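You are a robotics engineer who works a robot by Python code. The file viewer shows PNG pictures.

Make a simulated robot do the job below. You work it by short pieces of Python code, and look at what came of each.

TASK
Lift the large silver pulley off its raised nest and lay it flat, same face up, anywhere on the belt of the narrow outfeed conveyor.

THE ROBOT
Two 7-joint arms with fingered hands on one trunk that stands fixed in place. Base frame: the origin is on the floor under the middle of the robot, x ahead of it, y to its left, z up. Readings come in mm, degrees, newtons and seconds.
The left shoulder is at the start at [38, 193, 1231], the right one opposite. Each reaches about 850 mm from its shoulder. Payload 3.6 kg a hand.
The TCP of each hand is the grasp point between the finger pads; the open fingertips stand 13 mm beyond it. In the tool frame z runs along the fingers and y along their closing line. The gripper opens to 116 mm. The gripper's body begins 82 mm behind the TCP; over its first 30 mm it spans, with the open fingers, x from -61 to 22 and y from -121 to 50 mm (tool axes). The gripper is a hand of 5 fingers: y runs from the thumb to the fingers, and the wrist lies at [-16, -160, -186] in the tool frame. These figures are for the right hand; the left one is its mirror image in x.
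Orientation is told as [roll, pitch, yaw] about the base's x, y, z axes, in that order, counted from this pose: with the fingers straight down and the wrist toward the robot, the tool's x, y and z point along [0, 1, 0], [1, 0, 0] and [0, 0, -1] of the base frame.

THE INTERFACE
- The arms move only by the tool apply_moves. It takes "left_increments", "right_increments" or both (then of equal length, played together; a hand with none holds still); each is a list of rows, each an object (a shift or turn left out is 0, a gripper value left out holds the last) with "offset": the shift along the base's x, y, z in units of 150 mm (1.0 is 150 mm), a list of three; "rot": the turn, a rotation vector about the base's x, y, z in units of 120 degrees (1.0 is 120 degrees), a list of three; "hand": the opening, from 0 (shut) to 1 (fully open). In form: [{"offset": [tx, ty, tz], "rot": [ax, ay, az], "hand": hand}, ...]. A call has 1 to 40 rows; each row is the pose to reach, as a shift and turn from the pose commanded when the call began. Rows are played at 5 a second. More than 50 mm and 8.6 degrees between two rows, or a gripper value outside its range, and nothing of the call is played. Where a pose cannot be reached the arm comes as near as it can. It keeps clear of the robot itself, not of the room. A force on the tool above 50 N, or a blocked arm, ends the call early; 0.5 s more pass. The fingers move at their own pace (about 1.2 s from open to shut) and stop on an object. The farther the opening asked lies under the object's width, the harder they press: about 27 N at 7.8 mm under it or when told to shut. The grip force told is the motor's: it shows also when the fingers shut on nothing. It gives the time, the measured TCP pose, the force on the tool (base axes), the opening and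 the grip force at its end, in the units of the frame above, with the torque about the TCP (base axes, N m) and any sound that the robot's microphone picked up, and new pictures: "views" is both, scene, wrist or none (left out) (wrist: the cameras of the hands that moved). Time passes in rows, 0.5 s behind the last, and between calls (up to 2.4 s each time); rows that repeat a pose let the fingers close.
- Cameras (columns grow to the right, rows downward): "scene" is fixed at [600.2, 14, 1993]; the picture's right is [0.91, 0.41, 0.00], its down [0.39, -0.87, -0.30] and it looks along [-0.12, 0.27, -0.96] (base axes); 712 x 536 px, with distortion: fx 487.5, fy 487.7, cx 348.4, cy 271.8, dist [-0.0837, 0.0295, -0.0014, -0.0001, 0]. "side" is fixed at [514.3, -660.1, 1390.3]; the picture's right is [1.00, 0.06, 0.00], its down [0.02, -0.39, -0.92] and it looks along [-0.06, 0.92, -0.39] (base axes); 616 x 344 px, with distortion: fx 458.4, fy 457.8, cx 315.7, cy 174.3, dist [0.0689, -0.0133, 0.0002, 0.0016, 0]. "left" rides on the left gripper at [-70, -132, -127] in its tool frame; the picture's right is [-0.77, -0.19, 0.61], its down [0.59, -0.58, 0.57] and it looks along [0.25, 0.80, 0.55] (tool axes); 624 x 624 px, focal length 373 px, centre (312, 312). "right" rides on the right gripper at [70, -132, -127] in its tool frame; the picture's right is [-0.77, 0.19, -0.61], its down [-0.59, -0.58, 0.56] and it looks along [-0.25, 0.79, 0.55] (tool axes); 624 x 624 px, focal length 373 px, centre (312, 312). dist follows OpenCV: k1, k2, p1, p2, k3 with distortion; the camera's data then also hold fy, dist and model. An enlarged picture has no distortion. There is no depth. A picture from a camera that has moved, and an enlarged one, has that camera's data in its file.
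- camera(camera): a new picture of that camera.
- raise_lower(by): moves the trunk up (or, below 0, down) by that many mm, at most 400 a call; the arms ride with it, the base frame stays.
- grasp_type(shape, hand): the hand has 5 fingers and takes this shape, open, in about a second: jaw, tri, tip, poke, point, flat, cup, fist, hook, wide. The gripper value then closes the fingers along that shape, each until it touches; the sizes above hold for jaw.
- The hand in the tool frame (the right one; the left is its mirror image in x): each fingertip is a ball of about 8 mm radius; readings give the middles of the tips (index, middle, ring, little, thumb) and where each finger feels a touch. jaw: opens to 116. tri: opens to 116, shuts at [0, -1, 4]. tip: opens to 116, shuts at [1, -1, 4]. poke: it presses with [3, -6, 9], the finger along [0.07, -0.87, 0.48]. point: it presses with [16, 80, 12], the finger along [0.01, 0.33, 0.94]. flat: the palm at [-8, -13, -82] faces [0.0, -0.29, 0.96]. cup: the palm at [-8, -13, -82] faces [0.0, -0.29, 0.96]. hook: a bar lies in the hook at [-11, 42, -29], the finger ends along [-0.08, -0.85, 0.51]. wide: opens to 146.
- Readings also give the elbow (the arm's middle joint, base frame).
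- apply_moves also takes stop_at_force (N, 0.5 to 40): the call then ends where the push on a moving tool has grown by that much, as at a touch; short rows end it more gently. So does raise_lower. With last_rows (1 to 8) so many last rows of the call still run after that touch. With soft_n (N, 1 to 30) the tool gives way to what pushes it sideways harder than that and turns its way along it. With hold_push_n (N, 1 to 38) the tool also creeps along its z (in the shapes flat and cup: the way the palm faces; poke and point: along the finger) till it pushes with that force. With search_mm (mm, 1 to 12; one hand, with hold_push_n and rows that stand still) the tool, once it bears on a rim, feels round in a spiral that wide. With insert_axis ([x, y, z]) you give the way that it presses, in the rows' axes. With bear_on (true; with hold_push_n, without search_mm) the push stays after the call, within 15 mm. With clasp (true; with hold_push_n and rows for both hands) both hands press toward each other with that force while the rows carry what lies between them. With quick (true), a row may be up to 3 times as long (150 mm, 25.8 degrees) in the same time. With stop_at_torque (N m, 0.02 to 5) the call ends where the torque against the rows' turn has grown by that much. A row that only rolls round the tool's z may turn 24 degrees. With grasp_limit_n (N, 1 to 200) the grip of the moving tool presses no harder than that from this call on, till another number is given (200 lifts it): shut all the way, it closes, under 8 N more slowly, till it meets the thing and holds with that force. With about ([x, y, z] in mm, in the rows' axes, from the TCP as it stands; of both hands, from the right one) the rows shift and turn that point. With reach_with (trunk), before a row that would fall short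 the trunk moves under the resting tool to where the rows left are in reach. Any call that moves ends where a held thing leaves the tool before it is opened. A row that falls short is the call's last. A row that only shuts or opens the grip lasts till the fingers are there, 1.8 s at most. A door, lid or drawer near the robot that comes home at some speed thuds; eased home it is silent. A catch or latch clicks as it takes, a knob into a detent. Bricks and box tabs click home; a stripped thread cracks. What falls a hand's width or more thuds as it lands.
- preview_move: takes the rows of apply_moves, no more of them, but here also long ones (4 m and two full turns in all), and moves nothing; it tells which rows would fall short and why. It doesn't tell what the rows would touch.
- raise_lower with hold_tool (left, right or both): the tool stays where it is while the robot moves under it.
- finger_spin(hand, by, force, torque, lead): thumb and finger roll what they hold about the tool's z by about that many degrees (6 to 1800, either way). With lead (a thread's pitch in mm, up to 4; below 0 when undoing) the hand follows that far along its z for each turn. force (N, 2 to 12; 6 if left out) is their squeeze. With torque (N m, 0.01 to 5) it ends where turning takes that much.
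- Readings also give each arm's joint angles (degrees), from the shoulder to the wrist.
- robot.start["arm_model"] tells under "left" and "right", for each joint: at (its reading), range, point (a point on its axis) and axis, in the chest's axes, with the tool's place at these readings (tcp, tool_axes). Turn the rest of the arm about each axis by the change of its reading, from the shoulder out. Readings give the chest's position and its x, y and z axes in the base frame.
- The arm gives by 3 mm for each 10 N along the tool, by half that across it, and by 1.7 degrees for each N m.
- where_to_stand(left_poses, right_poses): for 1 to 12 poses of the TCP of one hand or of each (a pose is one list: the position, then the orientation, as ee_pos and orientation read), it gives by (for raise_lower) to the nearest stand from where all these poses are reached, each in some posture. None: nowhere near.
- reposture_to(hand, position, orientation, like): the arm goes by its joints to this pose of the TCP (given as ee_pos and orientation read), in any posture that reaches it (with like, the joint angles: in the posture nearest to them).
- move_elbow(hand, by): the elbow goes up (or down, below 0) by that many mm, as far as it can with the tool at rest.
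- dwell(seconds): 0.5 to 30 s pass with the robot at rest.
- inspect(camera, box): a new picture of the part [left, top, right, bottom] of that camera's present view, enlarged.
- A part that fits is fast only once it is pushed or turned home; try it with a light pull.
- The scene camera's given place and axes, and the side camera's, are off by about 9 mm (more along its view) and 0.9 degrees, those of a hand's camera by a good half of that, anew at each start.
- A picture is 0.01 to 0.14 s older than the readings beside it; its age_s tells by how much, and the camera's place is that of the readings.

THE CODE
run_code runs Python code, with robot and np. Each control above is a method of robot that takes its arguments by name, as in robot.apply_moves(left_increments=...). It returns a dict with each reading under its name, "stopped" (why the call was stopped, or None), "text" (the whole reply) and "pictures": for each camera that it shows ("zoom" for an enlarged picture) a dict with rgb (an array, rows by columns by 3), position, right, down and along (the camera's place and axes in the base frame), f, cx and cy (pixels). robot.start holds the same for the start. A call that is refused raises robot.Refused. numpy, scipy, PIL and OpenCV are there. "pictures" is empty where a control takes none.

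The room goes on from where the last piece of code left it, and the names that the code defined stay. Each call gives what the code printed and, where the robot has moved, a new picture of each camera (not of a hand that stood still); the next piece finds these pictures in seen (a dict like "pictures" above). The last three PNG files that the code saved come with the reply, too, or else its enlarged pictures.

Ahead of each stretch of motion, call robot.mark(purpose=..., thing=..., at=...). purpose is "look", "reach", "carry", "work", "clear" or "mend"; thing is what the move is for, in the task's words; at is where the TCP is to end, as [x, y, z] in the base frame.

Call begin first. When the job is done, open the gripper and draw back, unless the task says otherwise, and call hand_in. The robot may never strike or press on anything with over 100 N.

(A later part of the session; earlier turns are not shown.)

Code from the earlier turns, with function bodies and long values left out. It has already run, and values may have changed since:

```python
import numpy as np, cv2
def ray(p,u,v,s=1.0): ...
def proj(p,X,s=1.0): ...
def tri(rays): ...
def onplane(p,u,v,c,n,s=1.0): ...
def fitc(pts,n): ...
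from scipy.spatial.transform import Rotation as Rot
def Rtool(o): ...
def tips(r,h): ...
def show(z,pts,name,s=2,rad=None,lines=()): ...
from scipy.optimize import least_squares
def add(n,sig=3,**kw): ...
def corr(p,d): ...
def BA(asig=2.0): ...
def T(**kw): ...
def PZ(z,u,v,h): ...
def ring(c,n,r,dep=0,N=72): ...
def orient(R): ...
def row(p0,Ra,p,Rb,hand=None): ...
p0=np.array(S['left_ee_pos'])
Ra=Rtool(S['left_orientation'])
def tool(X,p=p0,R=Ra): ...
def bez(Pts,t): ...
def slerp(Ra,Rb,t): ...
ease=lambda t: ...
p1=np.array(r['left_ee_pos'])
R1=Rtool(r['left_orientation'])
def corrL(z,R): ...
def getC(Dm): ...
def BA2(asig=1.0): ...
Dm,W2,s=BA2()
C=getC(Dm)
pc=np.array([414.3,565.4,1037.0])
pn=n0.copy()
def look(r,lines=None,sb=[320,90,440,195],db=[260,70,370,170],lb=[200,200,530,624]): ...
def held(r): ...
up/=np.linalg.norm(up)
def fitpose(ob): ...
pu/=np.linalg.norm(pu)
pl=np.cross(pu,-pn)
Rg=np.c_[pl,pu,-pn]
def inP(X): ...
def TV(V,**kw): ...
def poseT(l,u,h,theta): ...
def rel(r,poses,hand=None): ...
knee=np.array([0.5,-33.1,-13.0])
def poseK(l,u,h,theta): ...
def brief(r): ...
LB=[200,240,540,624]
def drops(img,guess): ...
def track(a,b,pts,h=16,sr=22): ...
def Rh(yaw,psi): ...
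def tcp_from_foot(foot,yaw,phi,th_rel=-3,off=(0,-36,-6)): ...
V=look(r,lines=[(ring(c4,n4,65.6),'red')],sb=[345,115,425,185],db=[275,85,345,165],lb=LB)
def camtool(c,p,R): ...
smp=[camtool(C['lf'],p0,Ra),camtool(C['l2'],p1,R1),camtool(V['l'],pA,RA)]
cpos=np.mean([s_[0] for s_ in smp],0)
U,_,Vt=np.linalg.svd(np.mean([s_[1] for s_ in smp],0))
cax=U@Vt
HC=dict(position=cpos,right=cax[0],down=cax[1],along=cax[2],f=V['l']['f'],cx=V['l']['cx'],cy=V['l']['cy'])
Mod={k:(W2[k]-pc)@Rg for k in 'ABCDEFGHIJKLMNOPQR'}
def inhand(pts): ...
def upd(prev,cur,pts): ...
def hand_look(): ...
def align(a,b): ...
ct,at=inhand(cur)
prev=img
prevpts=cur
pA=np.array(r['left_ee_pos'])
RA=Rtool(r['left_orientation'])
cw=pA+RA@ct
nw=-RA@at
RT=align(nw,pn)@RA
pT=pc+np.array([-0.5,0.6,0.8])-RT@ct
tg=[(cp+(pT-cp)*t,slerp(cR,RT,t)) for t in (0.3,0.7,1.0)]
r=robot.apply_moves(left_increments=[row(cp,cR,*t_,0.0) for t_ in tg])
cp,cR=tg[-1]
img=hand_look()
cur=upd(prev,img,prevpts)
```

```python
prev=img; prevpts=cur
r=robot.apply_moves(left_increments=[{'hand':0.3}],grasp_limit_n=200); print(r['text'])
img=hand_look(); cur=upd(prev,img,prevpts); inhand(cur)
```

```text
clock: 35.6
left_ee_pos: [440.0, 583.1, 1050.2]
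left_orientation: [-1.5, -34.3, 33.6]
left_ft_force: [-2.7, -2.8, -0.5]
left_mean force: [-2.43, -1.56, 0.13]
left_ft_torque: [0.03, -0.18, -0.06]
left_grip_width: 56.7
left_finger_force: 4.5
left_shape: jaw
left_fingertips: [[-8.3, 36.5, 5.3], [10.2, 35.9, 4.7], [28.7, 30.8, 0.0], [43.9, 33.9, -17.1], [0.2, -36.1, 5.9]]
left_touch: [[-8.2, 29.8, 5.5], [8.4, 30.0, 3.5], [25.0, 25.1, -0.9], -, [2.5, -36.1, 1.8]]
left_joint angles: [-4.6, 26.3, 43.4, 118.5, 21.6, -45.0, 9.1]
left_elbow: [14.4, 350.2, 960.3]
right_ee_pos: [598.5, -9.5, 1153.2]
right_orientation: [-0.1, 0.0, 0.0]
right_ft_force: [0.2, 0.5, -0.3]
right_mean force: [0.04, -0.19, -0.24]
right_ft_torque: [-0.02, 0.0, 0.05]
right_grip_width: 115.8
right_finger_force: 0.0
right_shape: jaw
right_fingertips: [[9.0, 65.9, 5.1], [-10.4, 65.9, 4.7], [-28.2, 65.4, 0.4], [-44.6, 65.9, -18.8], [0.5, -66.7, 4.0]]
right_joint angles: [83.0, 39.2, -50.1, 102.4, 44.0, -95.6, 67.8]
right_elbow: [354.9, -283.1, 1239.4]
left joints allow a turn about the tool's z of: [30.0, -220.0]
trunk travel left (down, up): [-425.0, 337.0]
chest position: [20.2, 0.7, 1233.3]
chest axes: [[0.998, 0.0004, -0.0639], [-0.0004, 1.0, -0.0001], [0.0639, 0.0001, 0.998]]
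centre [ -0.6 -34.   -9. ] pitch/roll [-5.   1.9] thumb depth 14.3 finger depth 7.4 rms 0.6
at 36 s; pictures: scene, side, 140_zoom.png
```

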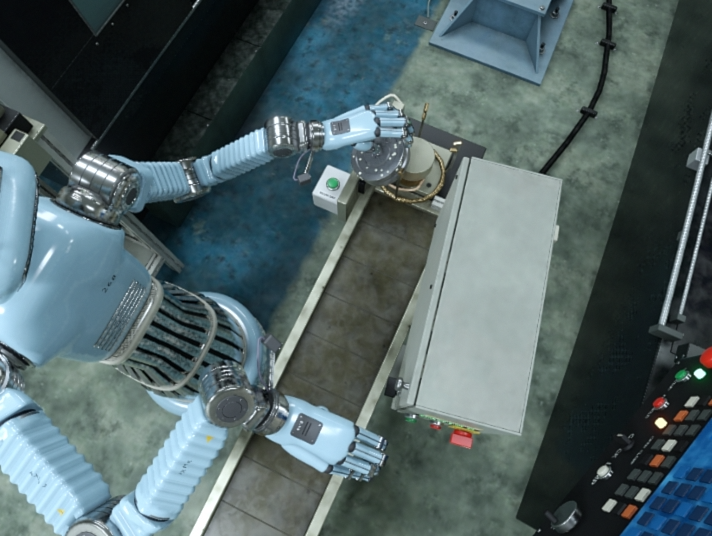

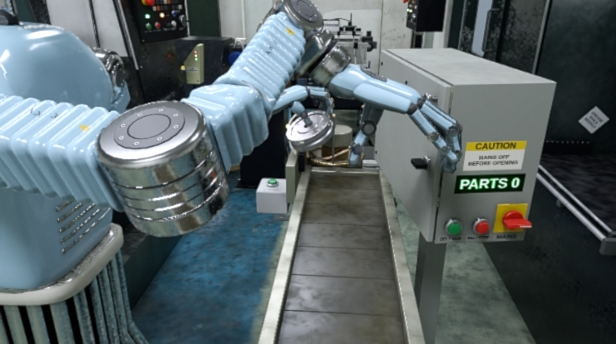

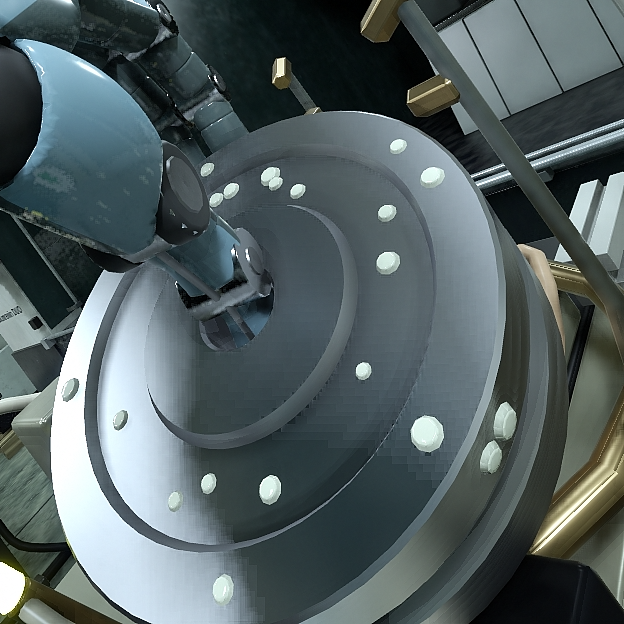

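```python
prev=img; prevpts=cur
tg=[(cp+up*s_,cR) for s_ in (1.5,3.5,5.5,7.5,7.5)]
robot.mark(purpose='carry',thing='large silver pulley',at=[556,224,932])
r=robot.apply_moves(left_increments=[row(cp,cR,*t_,0.0) for t_ in tg]); brief(r)
cp,cR=tg[-1]
img=hand_look(); cur=upd(prev,img,prevpts); inhand(cur)
```

```text
{'ee_pos': [438.7, 584.7, 1055.5], 'orientation': [-0.8, -33.8, 33.3], 'ft_force': [-2.6, -2.2, -3.7], 'ft_torque': [0.01, -0.06, 0.06], 'grip_width': 55.9, 'finger_force': 10.7, 'fingertips': [[-8.1, 33.7, 5.3], [9.3, 34.1, 5.0], [28.7, 30.8, 0.0], [43.9, 33.9, -17.1], [0.2, -36.9, 5.6]], 'touch': [[-7.7, 28.8, 4.4], [8.9, 26.9, 4.2], None, None, [-0.3, -28.0, -2.3]], 'joint angles': [-4.6, 27.2, 43.7, 119.2, 21.7, -46.7, 9.4], 'elbow': [16.6, 355.0, 964.8]} None 37.1
centre [ -1.3 -36.4  -3.5] pitch/roll [-4.4  1.1] thumb depth 8.7 finger depth 2.4 rms 0.7
at 37 s; pictures: scene, left, side, 143_zoom.png
```

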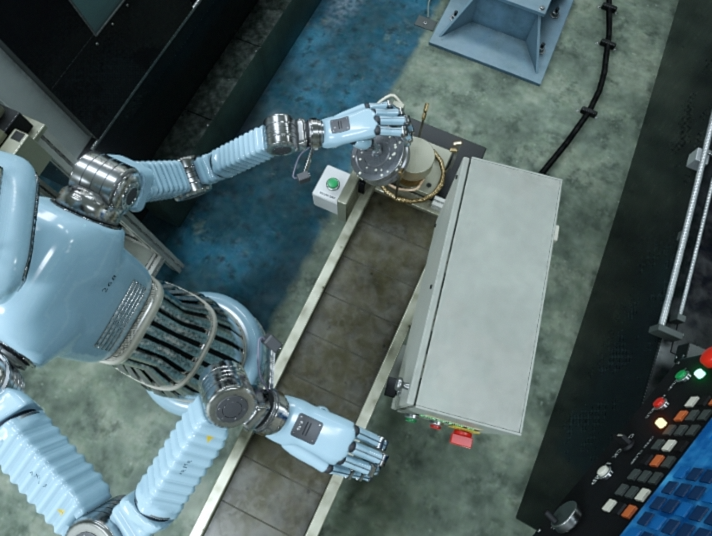

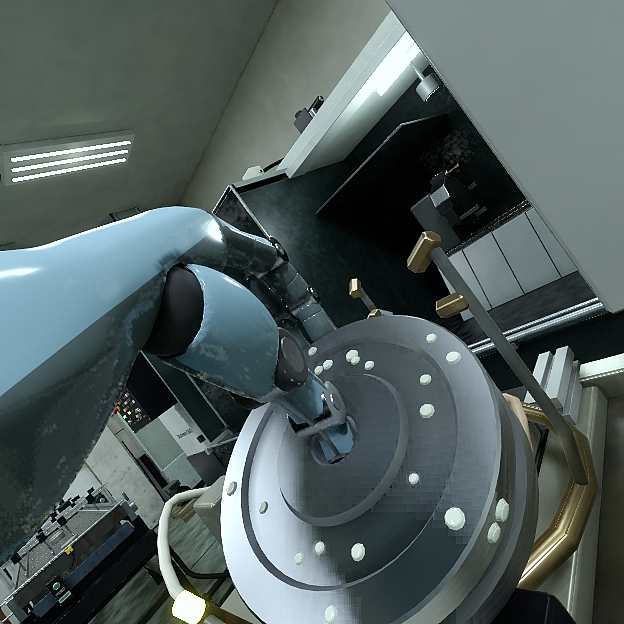

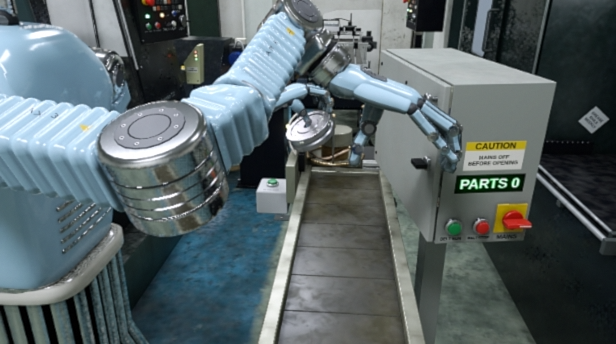

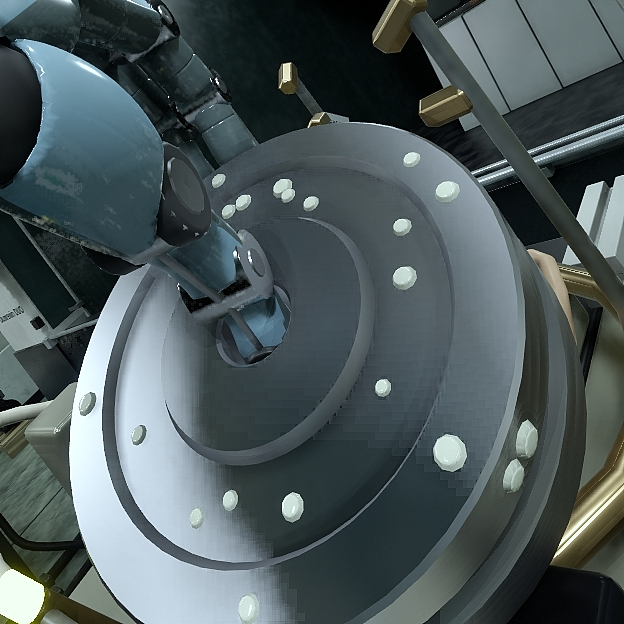

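```python
prev=img; prevpts=cur
pA=np.array(r['left_ee_pos']);RA=Rtool(r['left_orientation'])
ct,at=inhand(cur); print('pulley',pA+RA@ct,-RA@at,'cmd-actual',cp-pA)
pT,RT=poseK(1.3,3.9,8.0,-3); print(pT,orient(RT))
c_mid=cp-up*2.5
rows=[row(cp,cR,c_mid,cR),row(cp,cR,c_mid,cR,0.52),row(cp,cR,(c_mid+pT)/2,slerp(cR,RT,.5)),row(cp,cR,pT,RT)]
robot.mark(purpose='mend',thing='large silver pulley',at=pT.round().tolist())
r=robot.apply_moves(left_increments=rows); brief(r)
cp,cR=pT,RT
img=hand_look(); cur=upd(prev,img,prevpts); inhand(cur)
```

```text
centre [ -1.3 -36.4  -3.5] pitch/roll [-4.4  1.1] thumb depth 8.7 finger depth 2.4 rms 0.7
pulley [ 412.45003587  565.90954139 1038.19086422] [-0.40720402 -0.27286068  0.87162603] cmd-actual [ 0.53548817 -0.99403045  0.22537431]
[ 442.31393274  584.8581551  1053.25407613] [-3.18055468e-15 -3.34210768e+01  3.34394341e+01]
{'ee_pos': [439.2, 584.4, 1055.6], 'orientation': [-0.2, -33.5, 33.4], 'ft_force': [-3.7, -3.9, 1.0], 'ft_torque': [-0.04, -0.04, 0.01], 'grip_width': 60.8, 'finger_force': 0.0, 'fingertips': [[-9.9, 35.6, 5.4], [10.5, 36.2, 4.8], [27.3, 32.8, 0.3], [44.0, 35.6, -17.0], [-1.1, -39.7, 5.0]], 'touch': [None, None, None, None, [0.7, -36.4, 0.9]], 'joint angles': [-3.9, 27.3, 43.5, 118.9, 20.7, -47.4, 9.5], 'elbow': [22.7, 352.8, 962.9]} None 38.5
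centre [ -1.1 -38.9  -4. ] pitch/roll [-4.2  0.6] thumb depth 9.0 finger depth 3.1 rms 0.8
at 38 s; pictures: scene, left, side, 146_zoom.png
```

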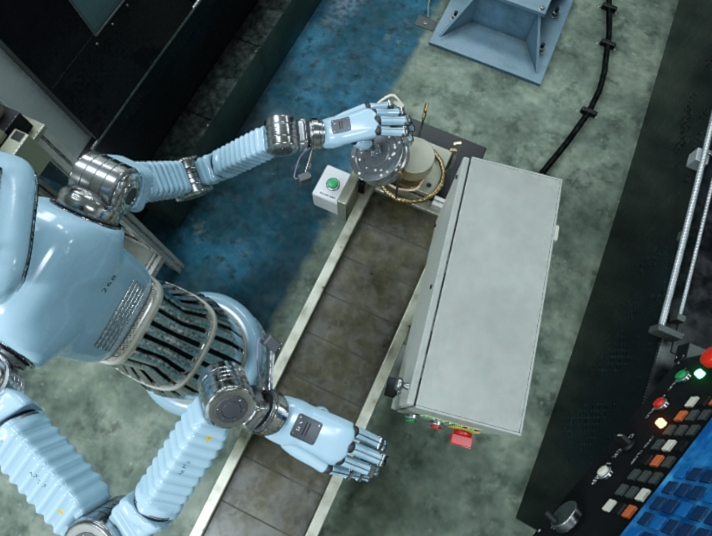

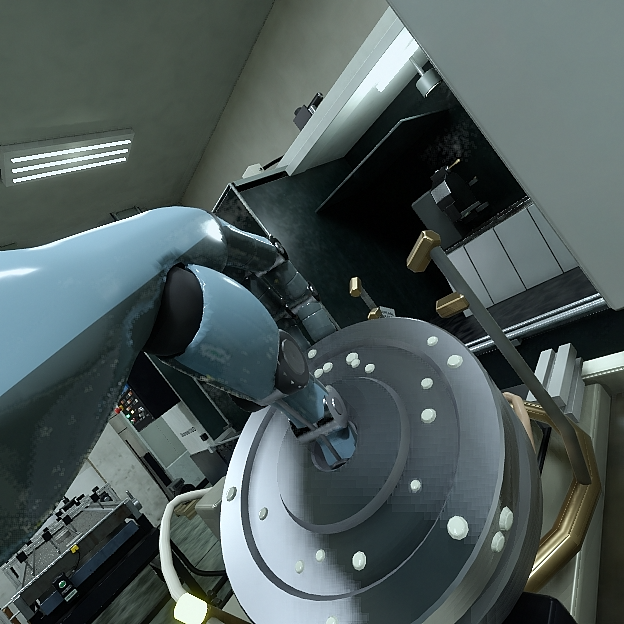

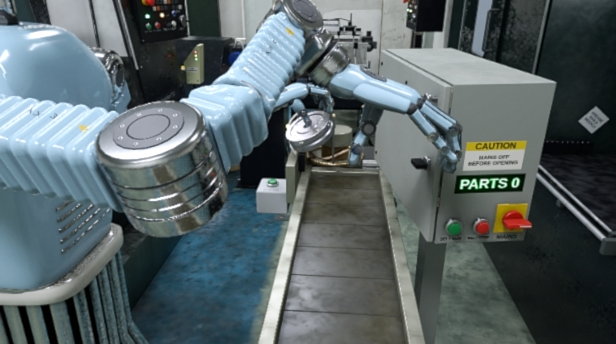

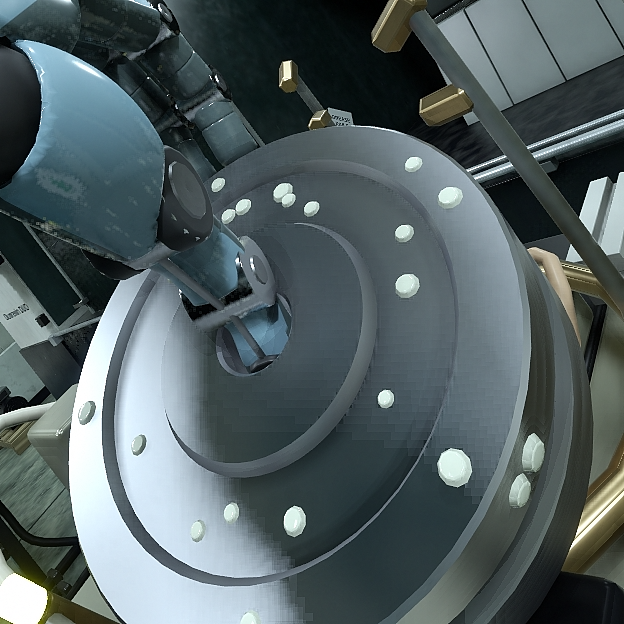

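```python
import inspect as _i
print(cp, orient(cR)); print(r['text'])
from PIL import Image
a=robot.camera(camera='scene'); b=robot.camera(camera='side'); c=robot.camera(camera='left')
Image.fromarray(a['pictures']['scene']['rgb']).save('s1.png')
Image.fromarray(b['pictures']['side']['rgb']).save('s2.png')
Image.fromarray(c['pictures']['left']['rgb']).save('s3.png')
```

```text
[ 442.31393274  584.8581551  1053.25407613] [-3.18055468e-15 -3.34210768e+01  3.34394341e+01]
clock: 38.5
left_ee_pos: [439.2, 584.4, 1055.6]
left_orientation: [-0.2, -33.5, 33.4]
left_ft_force: [-3.7, -3.9, 1.0]
left_ft_torque: [-0.04, -0.04, 0.01]
left_grip_width: 60.8
left_finger_force: 0.0
left_shape: jaw
left_fingertips: [[-9.9, 35.6, 5.4], [10.5, 36.2, 4.8], [27.3, 32.8, 0.3], [44.0, 35.6, -17.0], [-1.1, -39.7, 5.0]]
left_touch: [-, -, -, -, [0.7, -36.4, 0.9]]
left_joint angles: [-3.9, 27.3, 43.5, 118.9, 20.7, -47.4, 9.5]
left_elbow: [22.7, 352.8, 962.9]
right_ee_pos: [598.2, -10.1, 1153.3]
right_orientation: [-0.1, 0.0, 0.0]
right_ft_force: [-0.6, 0.6, -0.1]
right_ft_torque: [0.03, 0.01, 0.0]
right_grip_width: 115.8
right_finger_force: 0.0
right_shape: jaw
right_fingertips: [[9.0, 65.9, 5.1], [-10.4, 65.9, 4.7], [-28.2, 65.4, 0.4], [-44.6, 65.9, -18.8], [0.5, -66.7, 4.0]]
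right_joint angles: [83.0, 39.2, -50.1, 102.4, 44.0, -95.5, 67.8]
right_elbow: [354.9, -283.1, 1239.4]
left joints allow a turn about the tool's z of: [30.0, -210.0]
trunk travel left (down, up): [-425.0, 337.0]
chest position: [19.8, 0.1, 1233.3]
chest axes: [[0.998, 0.0002, -0.0636], [-0.0001, 1.0, 0.0004], [0.0636, -0.0004, 0.998]]
at 38 s; pictures: s1.png, s2.png, s3.png
```

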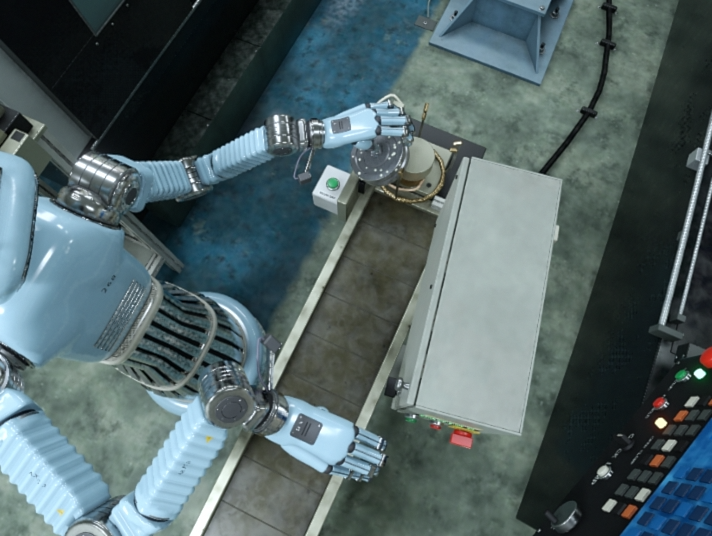

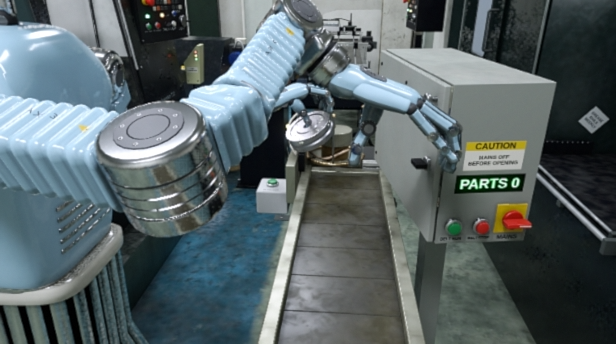

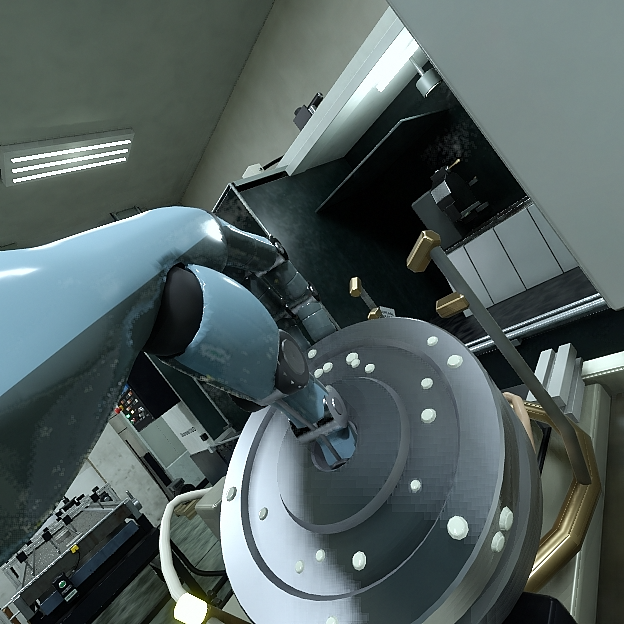

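```python
prev=img; prevpts=cur
img=hand_look(); cur=upd(prev,img,prevpts); c_,a_=inhand(cur)
pa=np.array(r['left_ee_pos']); Ra=Rtool(r['left_orientation'])
tt=np.array([-1,-37,5.0])
Rn=cR@Rot.from_euler('x',2.3,degrees=True).as_matrix()
pn_=pa+Ra@tt+1.8*(-pn)-0.3*pu+0.3*pl-Rn@tt
print(pn_,orient(Rn),inP(pn_+Rn@knee), inP(pn_)-inP(cp))
robot.mark(purpose='mend',thing='large silver pulley',at=pn_.tolist())
prev=img; prevpts=cur
r=robot.apply_moves(left_increments=[row(cp,cR,pn_,Rn)]*3)
cp,cR=pn_,Rn
brief(r)
img=hand_look(); cur=upd(prev,img,prevpts); c_,a_=inhand(cur)
F=np.array(r['left_ft_force']); print('F lun',F@np.c_[pl,pu,pn])
```

```text
centre [ -1.1 -38.9  -4. ] pitch/roll [-4.2  0.6] thumb depth 9.0 finger depth 3.1 rms 0.8
[ 440.40768997  585.55929335 1052.71151532] [  0.         -31.12107677  33.43943406] [[2.9 3.1 9.5]] [[ 1.6 -1.3  0.1]]
{'ee_pos': [439.2, 584.8, 1053.6], 'orientation': [-0.2, -31.5, 33.8], 'ft_force': [-3.3, -4.4, -0.3], 'mean force': [-2.8, -4.26, -0.34], 'ft_torque': [-0.03, -0.09, -0.01], 'grip_width': 60.8, 'finger_force': 0.1, 'fingertips': [[-9.9, 35.6, 5.4], [10.5, 36.2, 4.8], [27.3, 32.8, 0.3], [44.0, 35.6, -17.0], [-1.4, -39.6, 5.6]], 'touch': [None, None, None, None, [0.4, -35.8, 0.5]], 'joint angles': [-3.3, 28.4, 43.5, 119.1, 20.5, -50.8, 10.2], 'elbow': [24.7, 359.2, 967.3]} None 39.1
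centre [ -1.2 -39.   -3.5] pitch/roll [-2.   0.2] thumb depth 8.7 finger depth 5.4 rms 0.8
F lun [-1.85318055 -4.61737311  2.36338473]
at 39 s; pictures: scene, side, 151_zoom.png, 153_zoom.png
```

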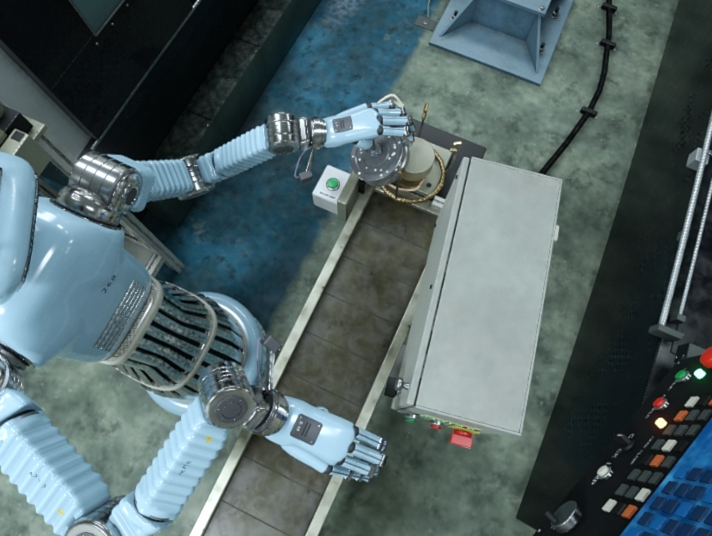

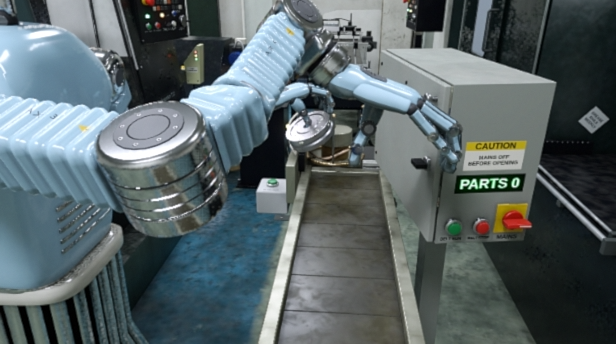

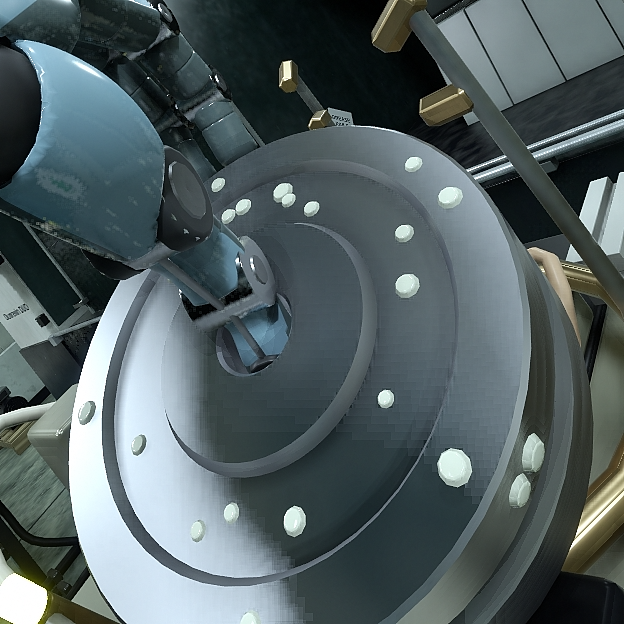

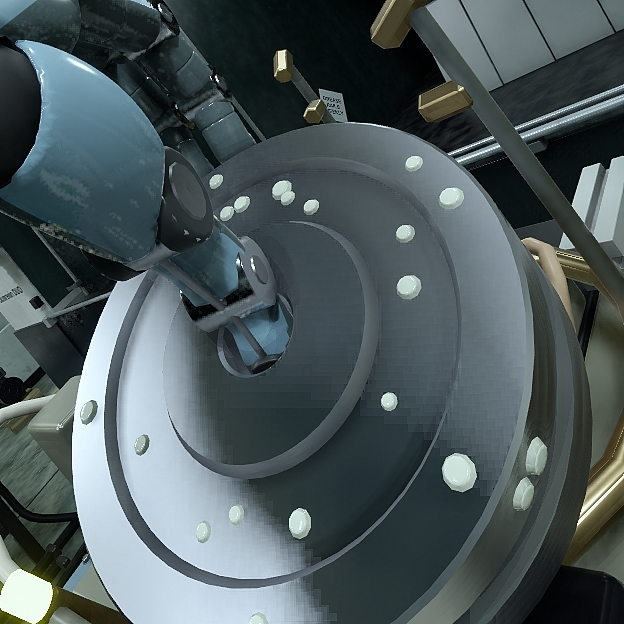

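```python
pa=np.array(r['left_ee_pos']); Ra=Rtool(r['left_orientation'])
Rn=cR@Rot.from_euler('x',1.2,degrees=True).as_matrix()
pn_=pa+cR@tt+0.7*(-pn)-2.0*pu-0.2*pl-Rn@tt
print(pn_,orient(Rn), inP(pn_)-inP(cp))
robot.mark(purpose='reach',thing='large silver pulley',at=pn_.tolist())
prev=img; prevpts=cur
r=robot.apply_moves(left_increments=[row(cp,cR,pn_,Rn,0.0)]*5,grasp_limit_n=200)
cp,cR=pn_,Rn
brief(r)
img=hand_look(); cur=upd(prev,img,prevpts); c_,a_=inhand(cur)
F=np.array(r['left_ft_force']); print('F lun',F@np.c_[pl,pu,pn])
```

```text
[ 438.57048979  584.14461914 1051.36930819] [-6.36110936e-15 -2.99210768e+01  3.34394341e+01] [[-0.1 -2.7  0. ]]
{'ee_pos': [436.3, 584.8, 1052.3], 'orientation': [-0.1, -29.9, 33.6], 'ft_force': [-4.3, -3.5, -0.2], 'mean force': [-3.64, -3.27, -0.16], 'ft_torque': [0.04, -0.08, 0.06], 'grip_width': 52.8, 'finger_force': 26.5, 'fingertips': [[-9.2, 30.0, 4.0], [9.7, 30.3, 4.1], [28.6, 26.2, -0.5], [44.3, 28.6, -17.7], [0.1, -37.7, 4.5]], 'touch': [[-8.1, 26.0, 3.0], [9.1, 25.4, 4.4], [24.5, 21.7, -0.2], None, [-1.5, -28.8, -2.1]], 'joint angles': [-3.5, 29.1, 43.6, 119.6, 21.1, -53.0, 10.5], 'elbow': [27.2, 361.9, 966.2]} None 40.5
centre [ -0.8 -38.6  -2.7] pitch/roll [-0.8 -0.7] thumb depth 7.9 finger depth 6.1 rms 0.9
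F lun [-0.55110343 -4.85865234  2.62102697]
at 41 s; pictures: scene, left, side, 156_zoom.png
```

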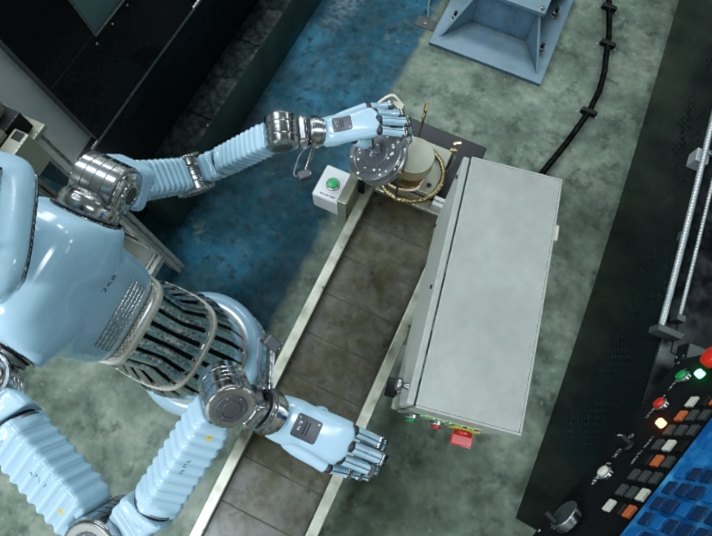

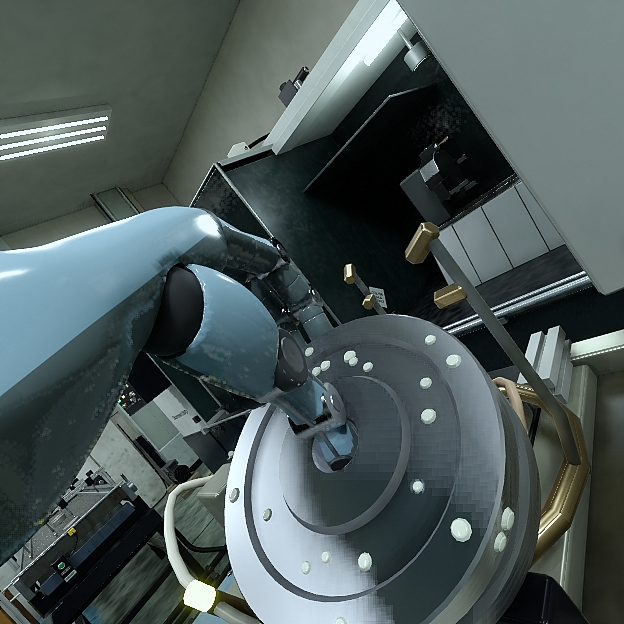

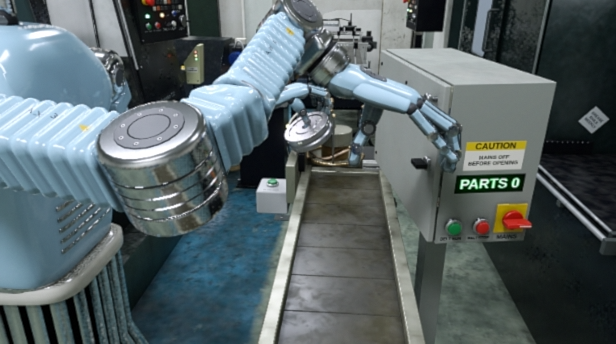

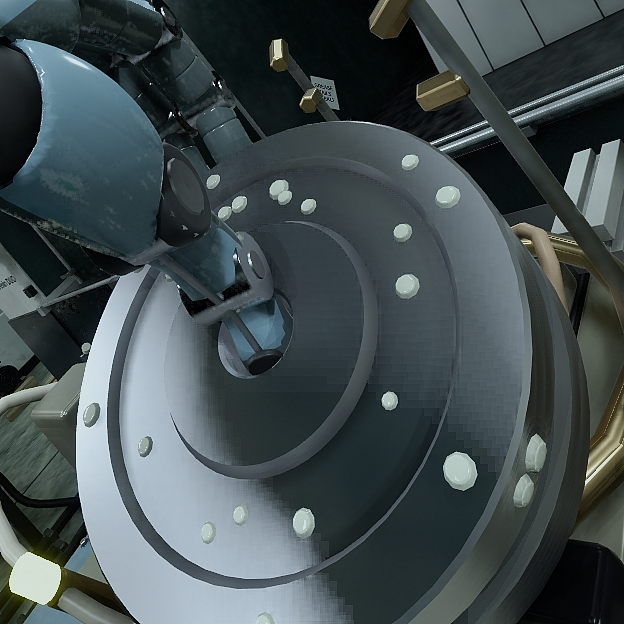

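```python
pa=np.array(r['left_ee_pos']); Ra=Rtool(r['left_orientation'])
c0,a0=c_.copy(),a_.copy()
def pul(r,c,a):
    p=np.array(r['left_ee_pos']); R=Rtool(r['left_orientation'])
    C=p+R@c; A=R@a; n=-A; u=np.array([0,0,1.])-n*n[2]; u/=np.linalg.norm(u)
    return C,n,C+39*A-65.6*u,np.degrees(np.arccos(n[2]))
C,n,foot,phi=pul(r,c_,a_); print(C.round(1),n.round(3),foot.round(1),phi)
foot0=np.array([384,545,970.]); foot0=0.5*(foot0+foot); print(foot0)
P0,R0=cp.copy(),cR.copy()
def piv(d,b):
    Q=Rot.from_rotvec(-pl*np.radians(d)).as_matrix()
    return foot0+Q@(P0-foot0)+np.asarray(b),Q@R0
bias=4.0*pn-0.3*pu
ps=[piv(d,bias*s) for d,s in[(0.6,0.35),(1.8,0.7),(3.4,0.95),(5,1),(5,1),(5,1)]]
robot.mark(purpose='carry',thing='large silver pulley',at=piv(33,bias)[0].tolist())
prev=img; prevpts=cur
r=robot.apply_moves(left_increments=[row(cp,cR,*q) for q in ps])
cp,cR=ps[-1]; dcur=5
def rep():
    global img,cur,c_,a_
    brief(r)
    img=hand_look(); cur=upd(prev,img,prevpts); c_,a_=inhand(cur); print(len(cur),'pts')
    C,n,foot,phi=pul(r,c_,a_); print('C',C.round(1),'foot',foot.round(1),'phi',round(phi,1))
    R=Rtool(r['left_orientation']); F=np.array(r.get('left_mean force',r['left_ft_force'])); T=np.array(r['left_ft_torque'])
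    print('F tool',(F@R).round(1),'T tool',(T@R).round(2),'cmd-act',(cp-np.array(r['left_ee_pos'])).round(1))
rep()
```

```text
[ 407.7  564.9 1035.4] [-0.413 -0.258  0.874] [375.2 544.6 969.4] 29.111234450536553
[379.60628067 544.78501601 969.69714443]
{'ee_pos': [432.0, 581.0, 1057.4], 'orientation': [0.1, -34.6, 33.5], 'ft_force': [-1.4, -0.2, -9.9], 'mean force': [-1.23, -0.26, -9.74], 'ft_torque': [-0.02, 0.01, -0.04], 'grip_width': 52.7, 'finger_force': 27.0, 'fingertips': [[-8.5, 31.5, 4.5], [10.2, 31.0, 4.8], [27.7, 26.5, -0.9], [44.3, 28.6, -17.7], [0.1, -37.7, 4.5]], 'touch': [[-7.9, 25.9, 4.9], [9.3, 25.5, 5.4], [26.2, 21.7, 0.5], None, [-1.2, -29.4, -2.0]], 'joint angles': [-5.4, 25.8, 43.9, 121.4, 19.9, -46.8, 9.6], 'elbow': [8.6, 347.4, 959.0]} None 41.8
centre [ -0.3 -38.5  -2.4] pitch/roll [-1.6 -2.2] thumb depth 7.6 finger depth 4.7 rms 0.8
15 pts
C [ 431.   557.3 1027. ] foot [432.4 558.9 950.7] phi 60.8
F tool [ 4.  -8.1  3.8] T tool [ 0.03 -0.03  0.02] cmd-act [-1.5 -2.2  3.1]
at 42 s; pictures: scene, left, side, 159_zoom.png
```

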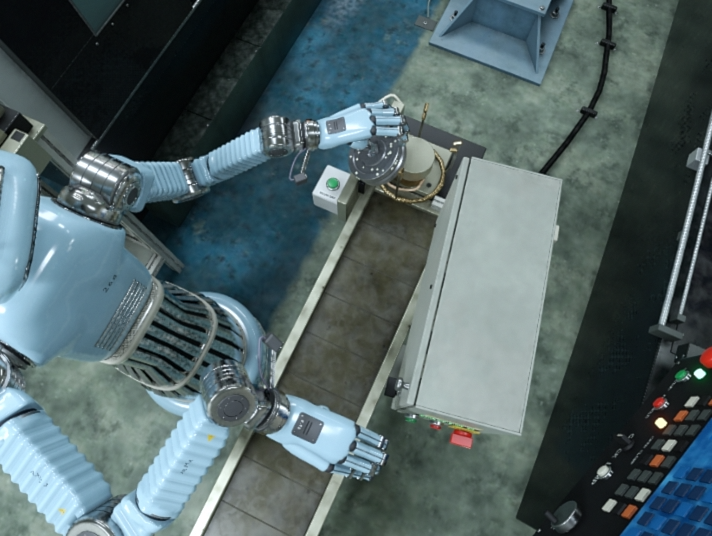

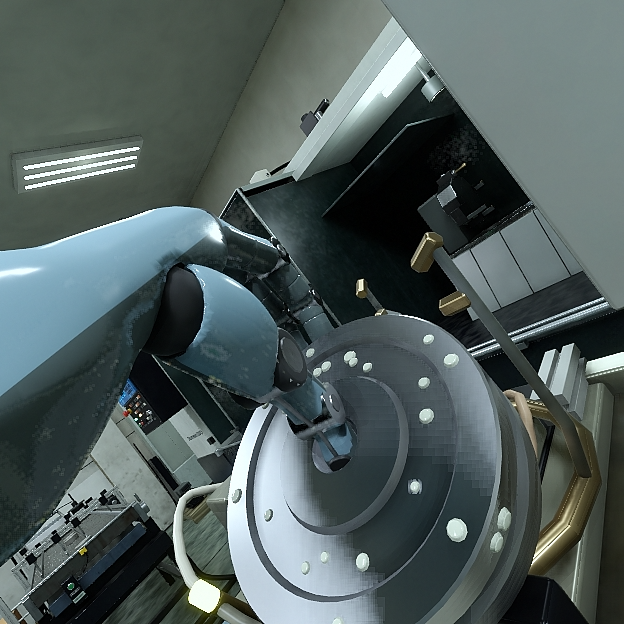

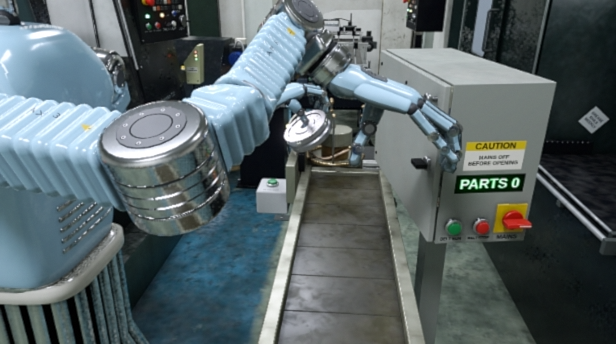

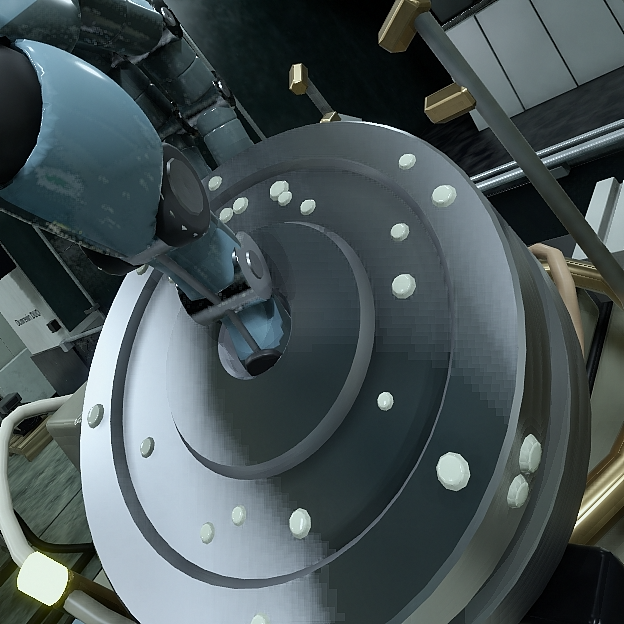

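```python
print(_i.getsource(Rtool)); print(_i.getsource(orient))
PV0,RV0=P0.copy(),R0.copy()
R0=np.array([[0,1,0],[1,0,0],[0,0,-1.]])
def piv(d,b):
    Q=Rot.from_rotvec(-pl*np.radians(d)).as_matrix()
    return foot0+Q@(PV0-foot0)+np.asarray(b),Q@RV0
print(orient(cR),orient(Rg))
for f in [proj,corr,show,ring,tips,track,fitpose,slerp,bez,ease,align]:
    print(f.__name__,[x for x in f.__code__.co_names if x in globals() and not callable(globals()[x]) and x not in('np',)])
prev=img; prevpts=cur
rep()
V=look(r,lines=[(ring(*pul(r,c_,a_)[:2],65.6,0),'red'),(ring(*pul(r,c_,a_)[:2],65.6,39),'yellow')])
```

```text
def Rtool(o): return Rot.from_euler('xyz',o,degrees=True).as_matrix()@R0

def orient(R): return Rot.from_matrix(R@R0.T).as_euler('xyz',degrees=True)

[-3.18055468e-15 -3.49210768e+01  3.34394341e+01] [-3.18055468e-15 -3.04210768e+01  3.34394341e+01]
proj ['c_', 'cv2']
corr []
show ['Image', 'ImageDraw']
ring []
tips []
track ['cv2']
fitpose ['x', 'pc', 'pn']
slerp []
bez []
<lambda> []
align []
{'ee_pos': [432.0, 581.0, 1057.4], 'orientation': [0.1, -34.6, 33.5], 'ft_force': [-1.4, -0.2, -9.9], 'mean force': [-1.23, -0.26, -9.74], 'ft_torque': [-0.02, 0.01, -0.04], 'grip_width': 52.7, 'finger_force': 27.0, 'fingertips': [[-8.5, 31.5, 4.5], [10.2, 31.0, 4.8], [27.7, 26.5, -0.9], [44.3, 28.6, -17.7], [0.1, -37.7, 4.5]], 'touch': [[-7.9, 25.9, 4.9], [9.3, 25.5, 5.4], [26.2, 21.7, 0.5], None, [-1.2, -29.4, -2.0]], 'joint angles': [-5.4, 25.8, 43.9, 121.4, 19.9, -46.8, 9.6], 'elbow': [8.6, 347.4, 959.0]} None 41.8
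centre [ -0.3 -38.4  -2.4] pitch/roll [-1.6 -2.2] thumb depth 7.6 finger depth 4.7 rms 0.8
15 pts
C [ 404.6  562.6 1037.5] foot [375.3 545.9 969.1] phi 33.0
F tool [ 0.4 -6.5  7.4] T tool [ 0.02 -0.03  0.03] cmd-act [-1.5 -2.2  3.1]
at 42 s; pictures: t1.png, t2.png, t3.png
```

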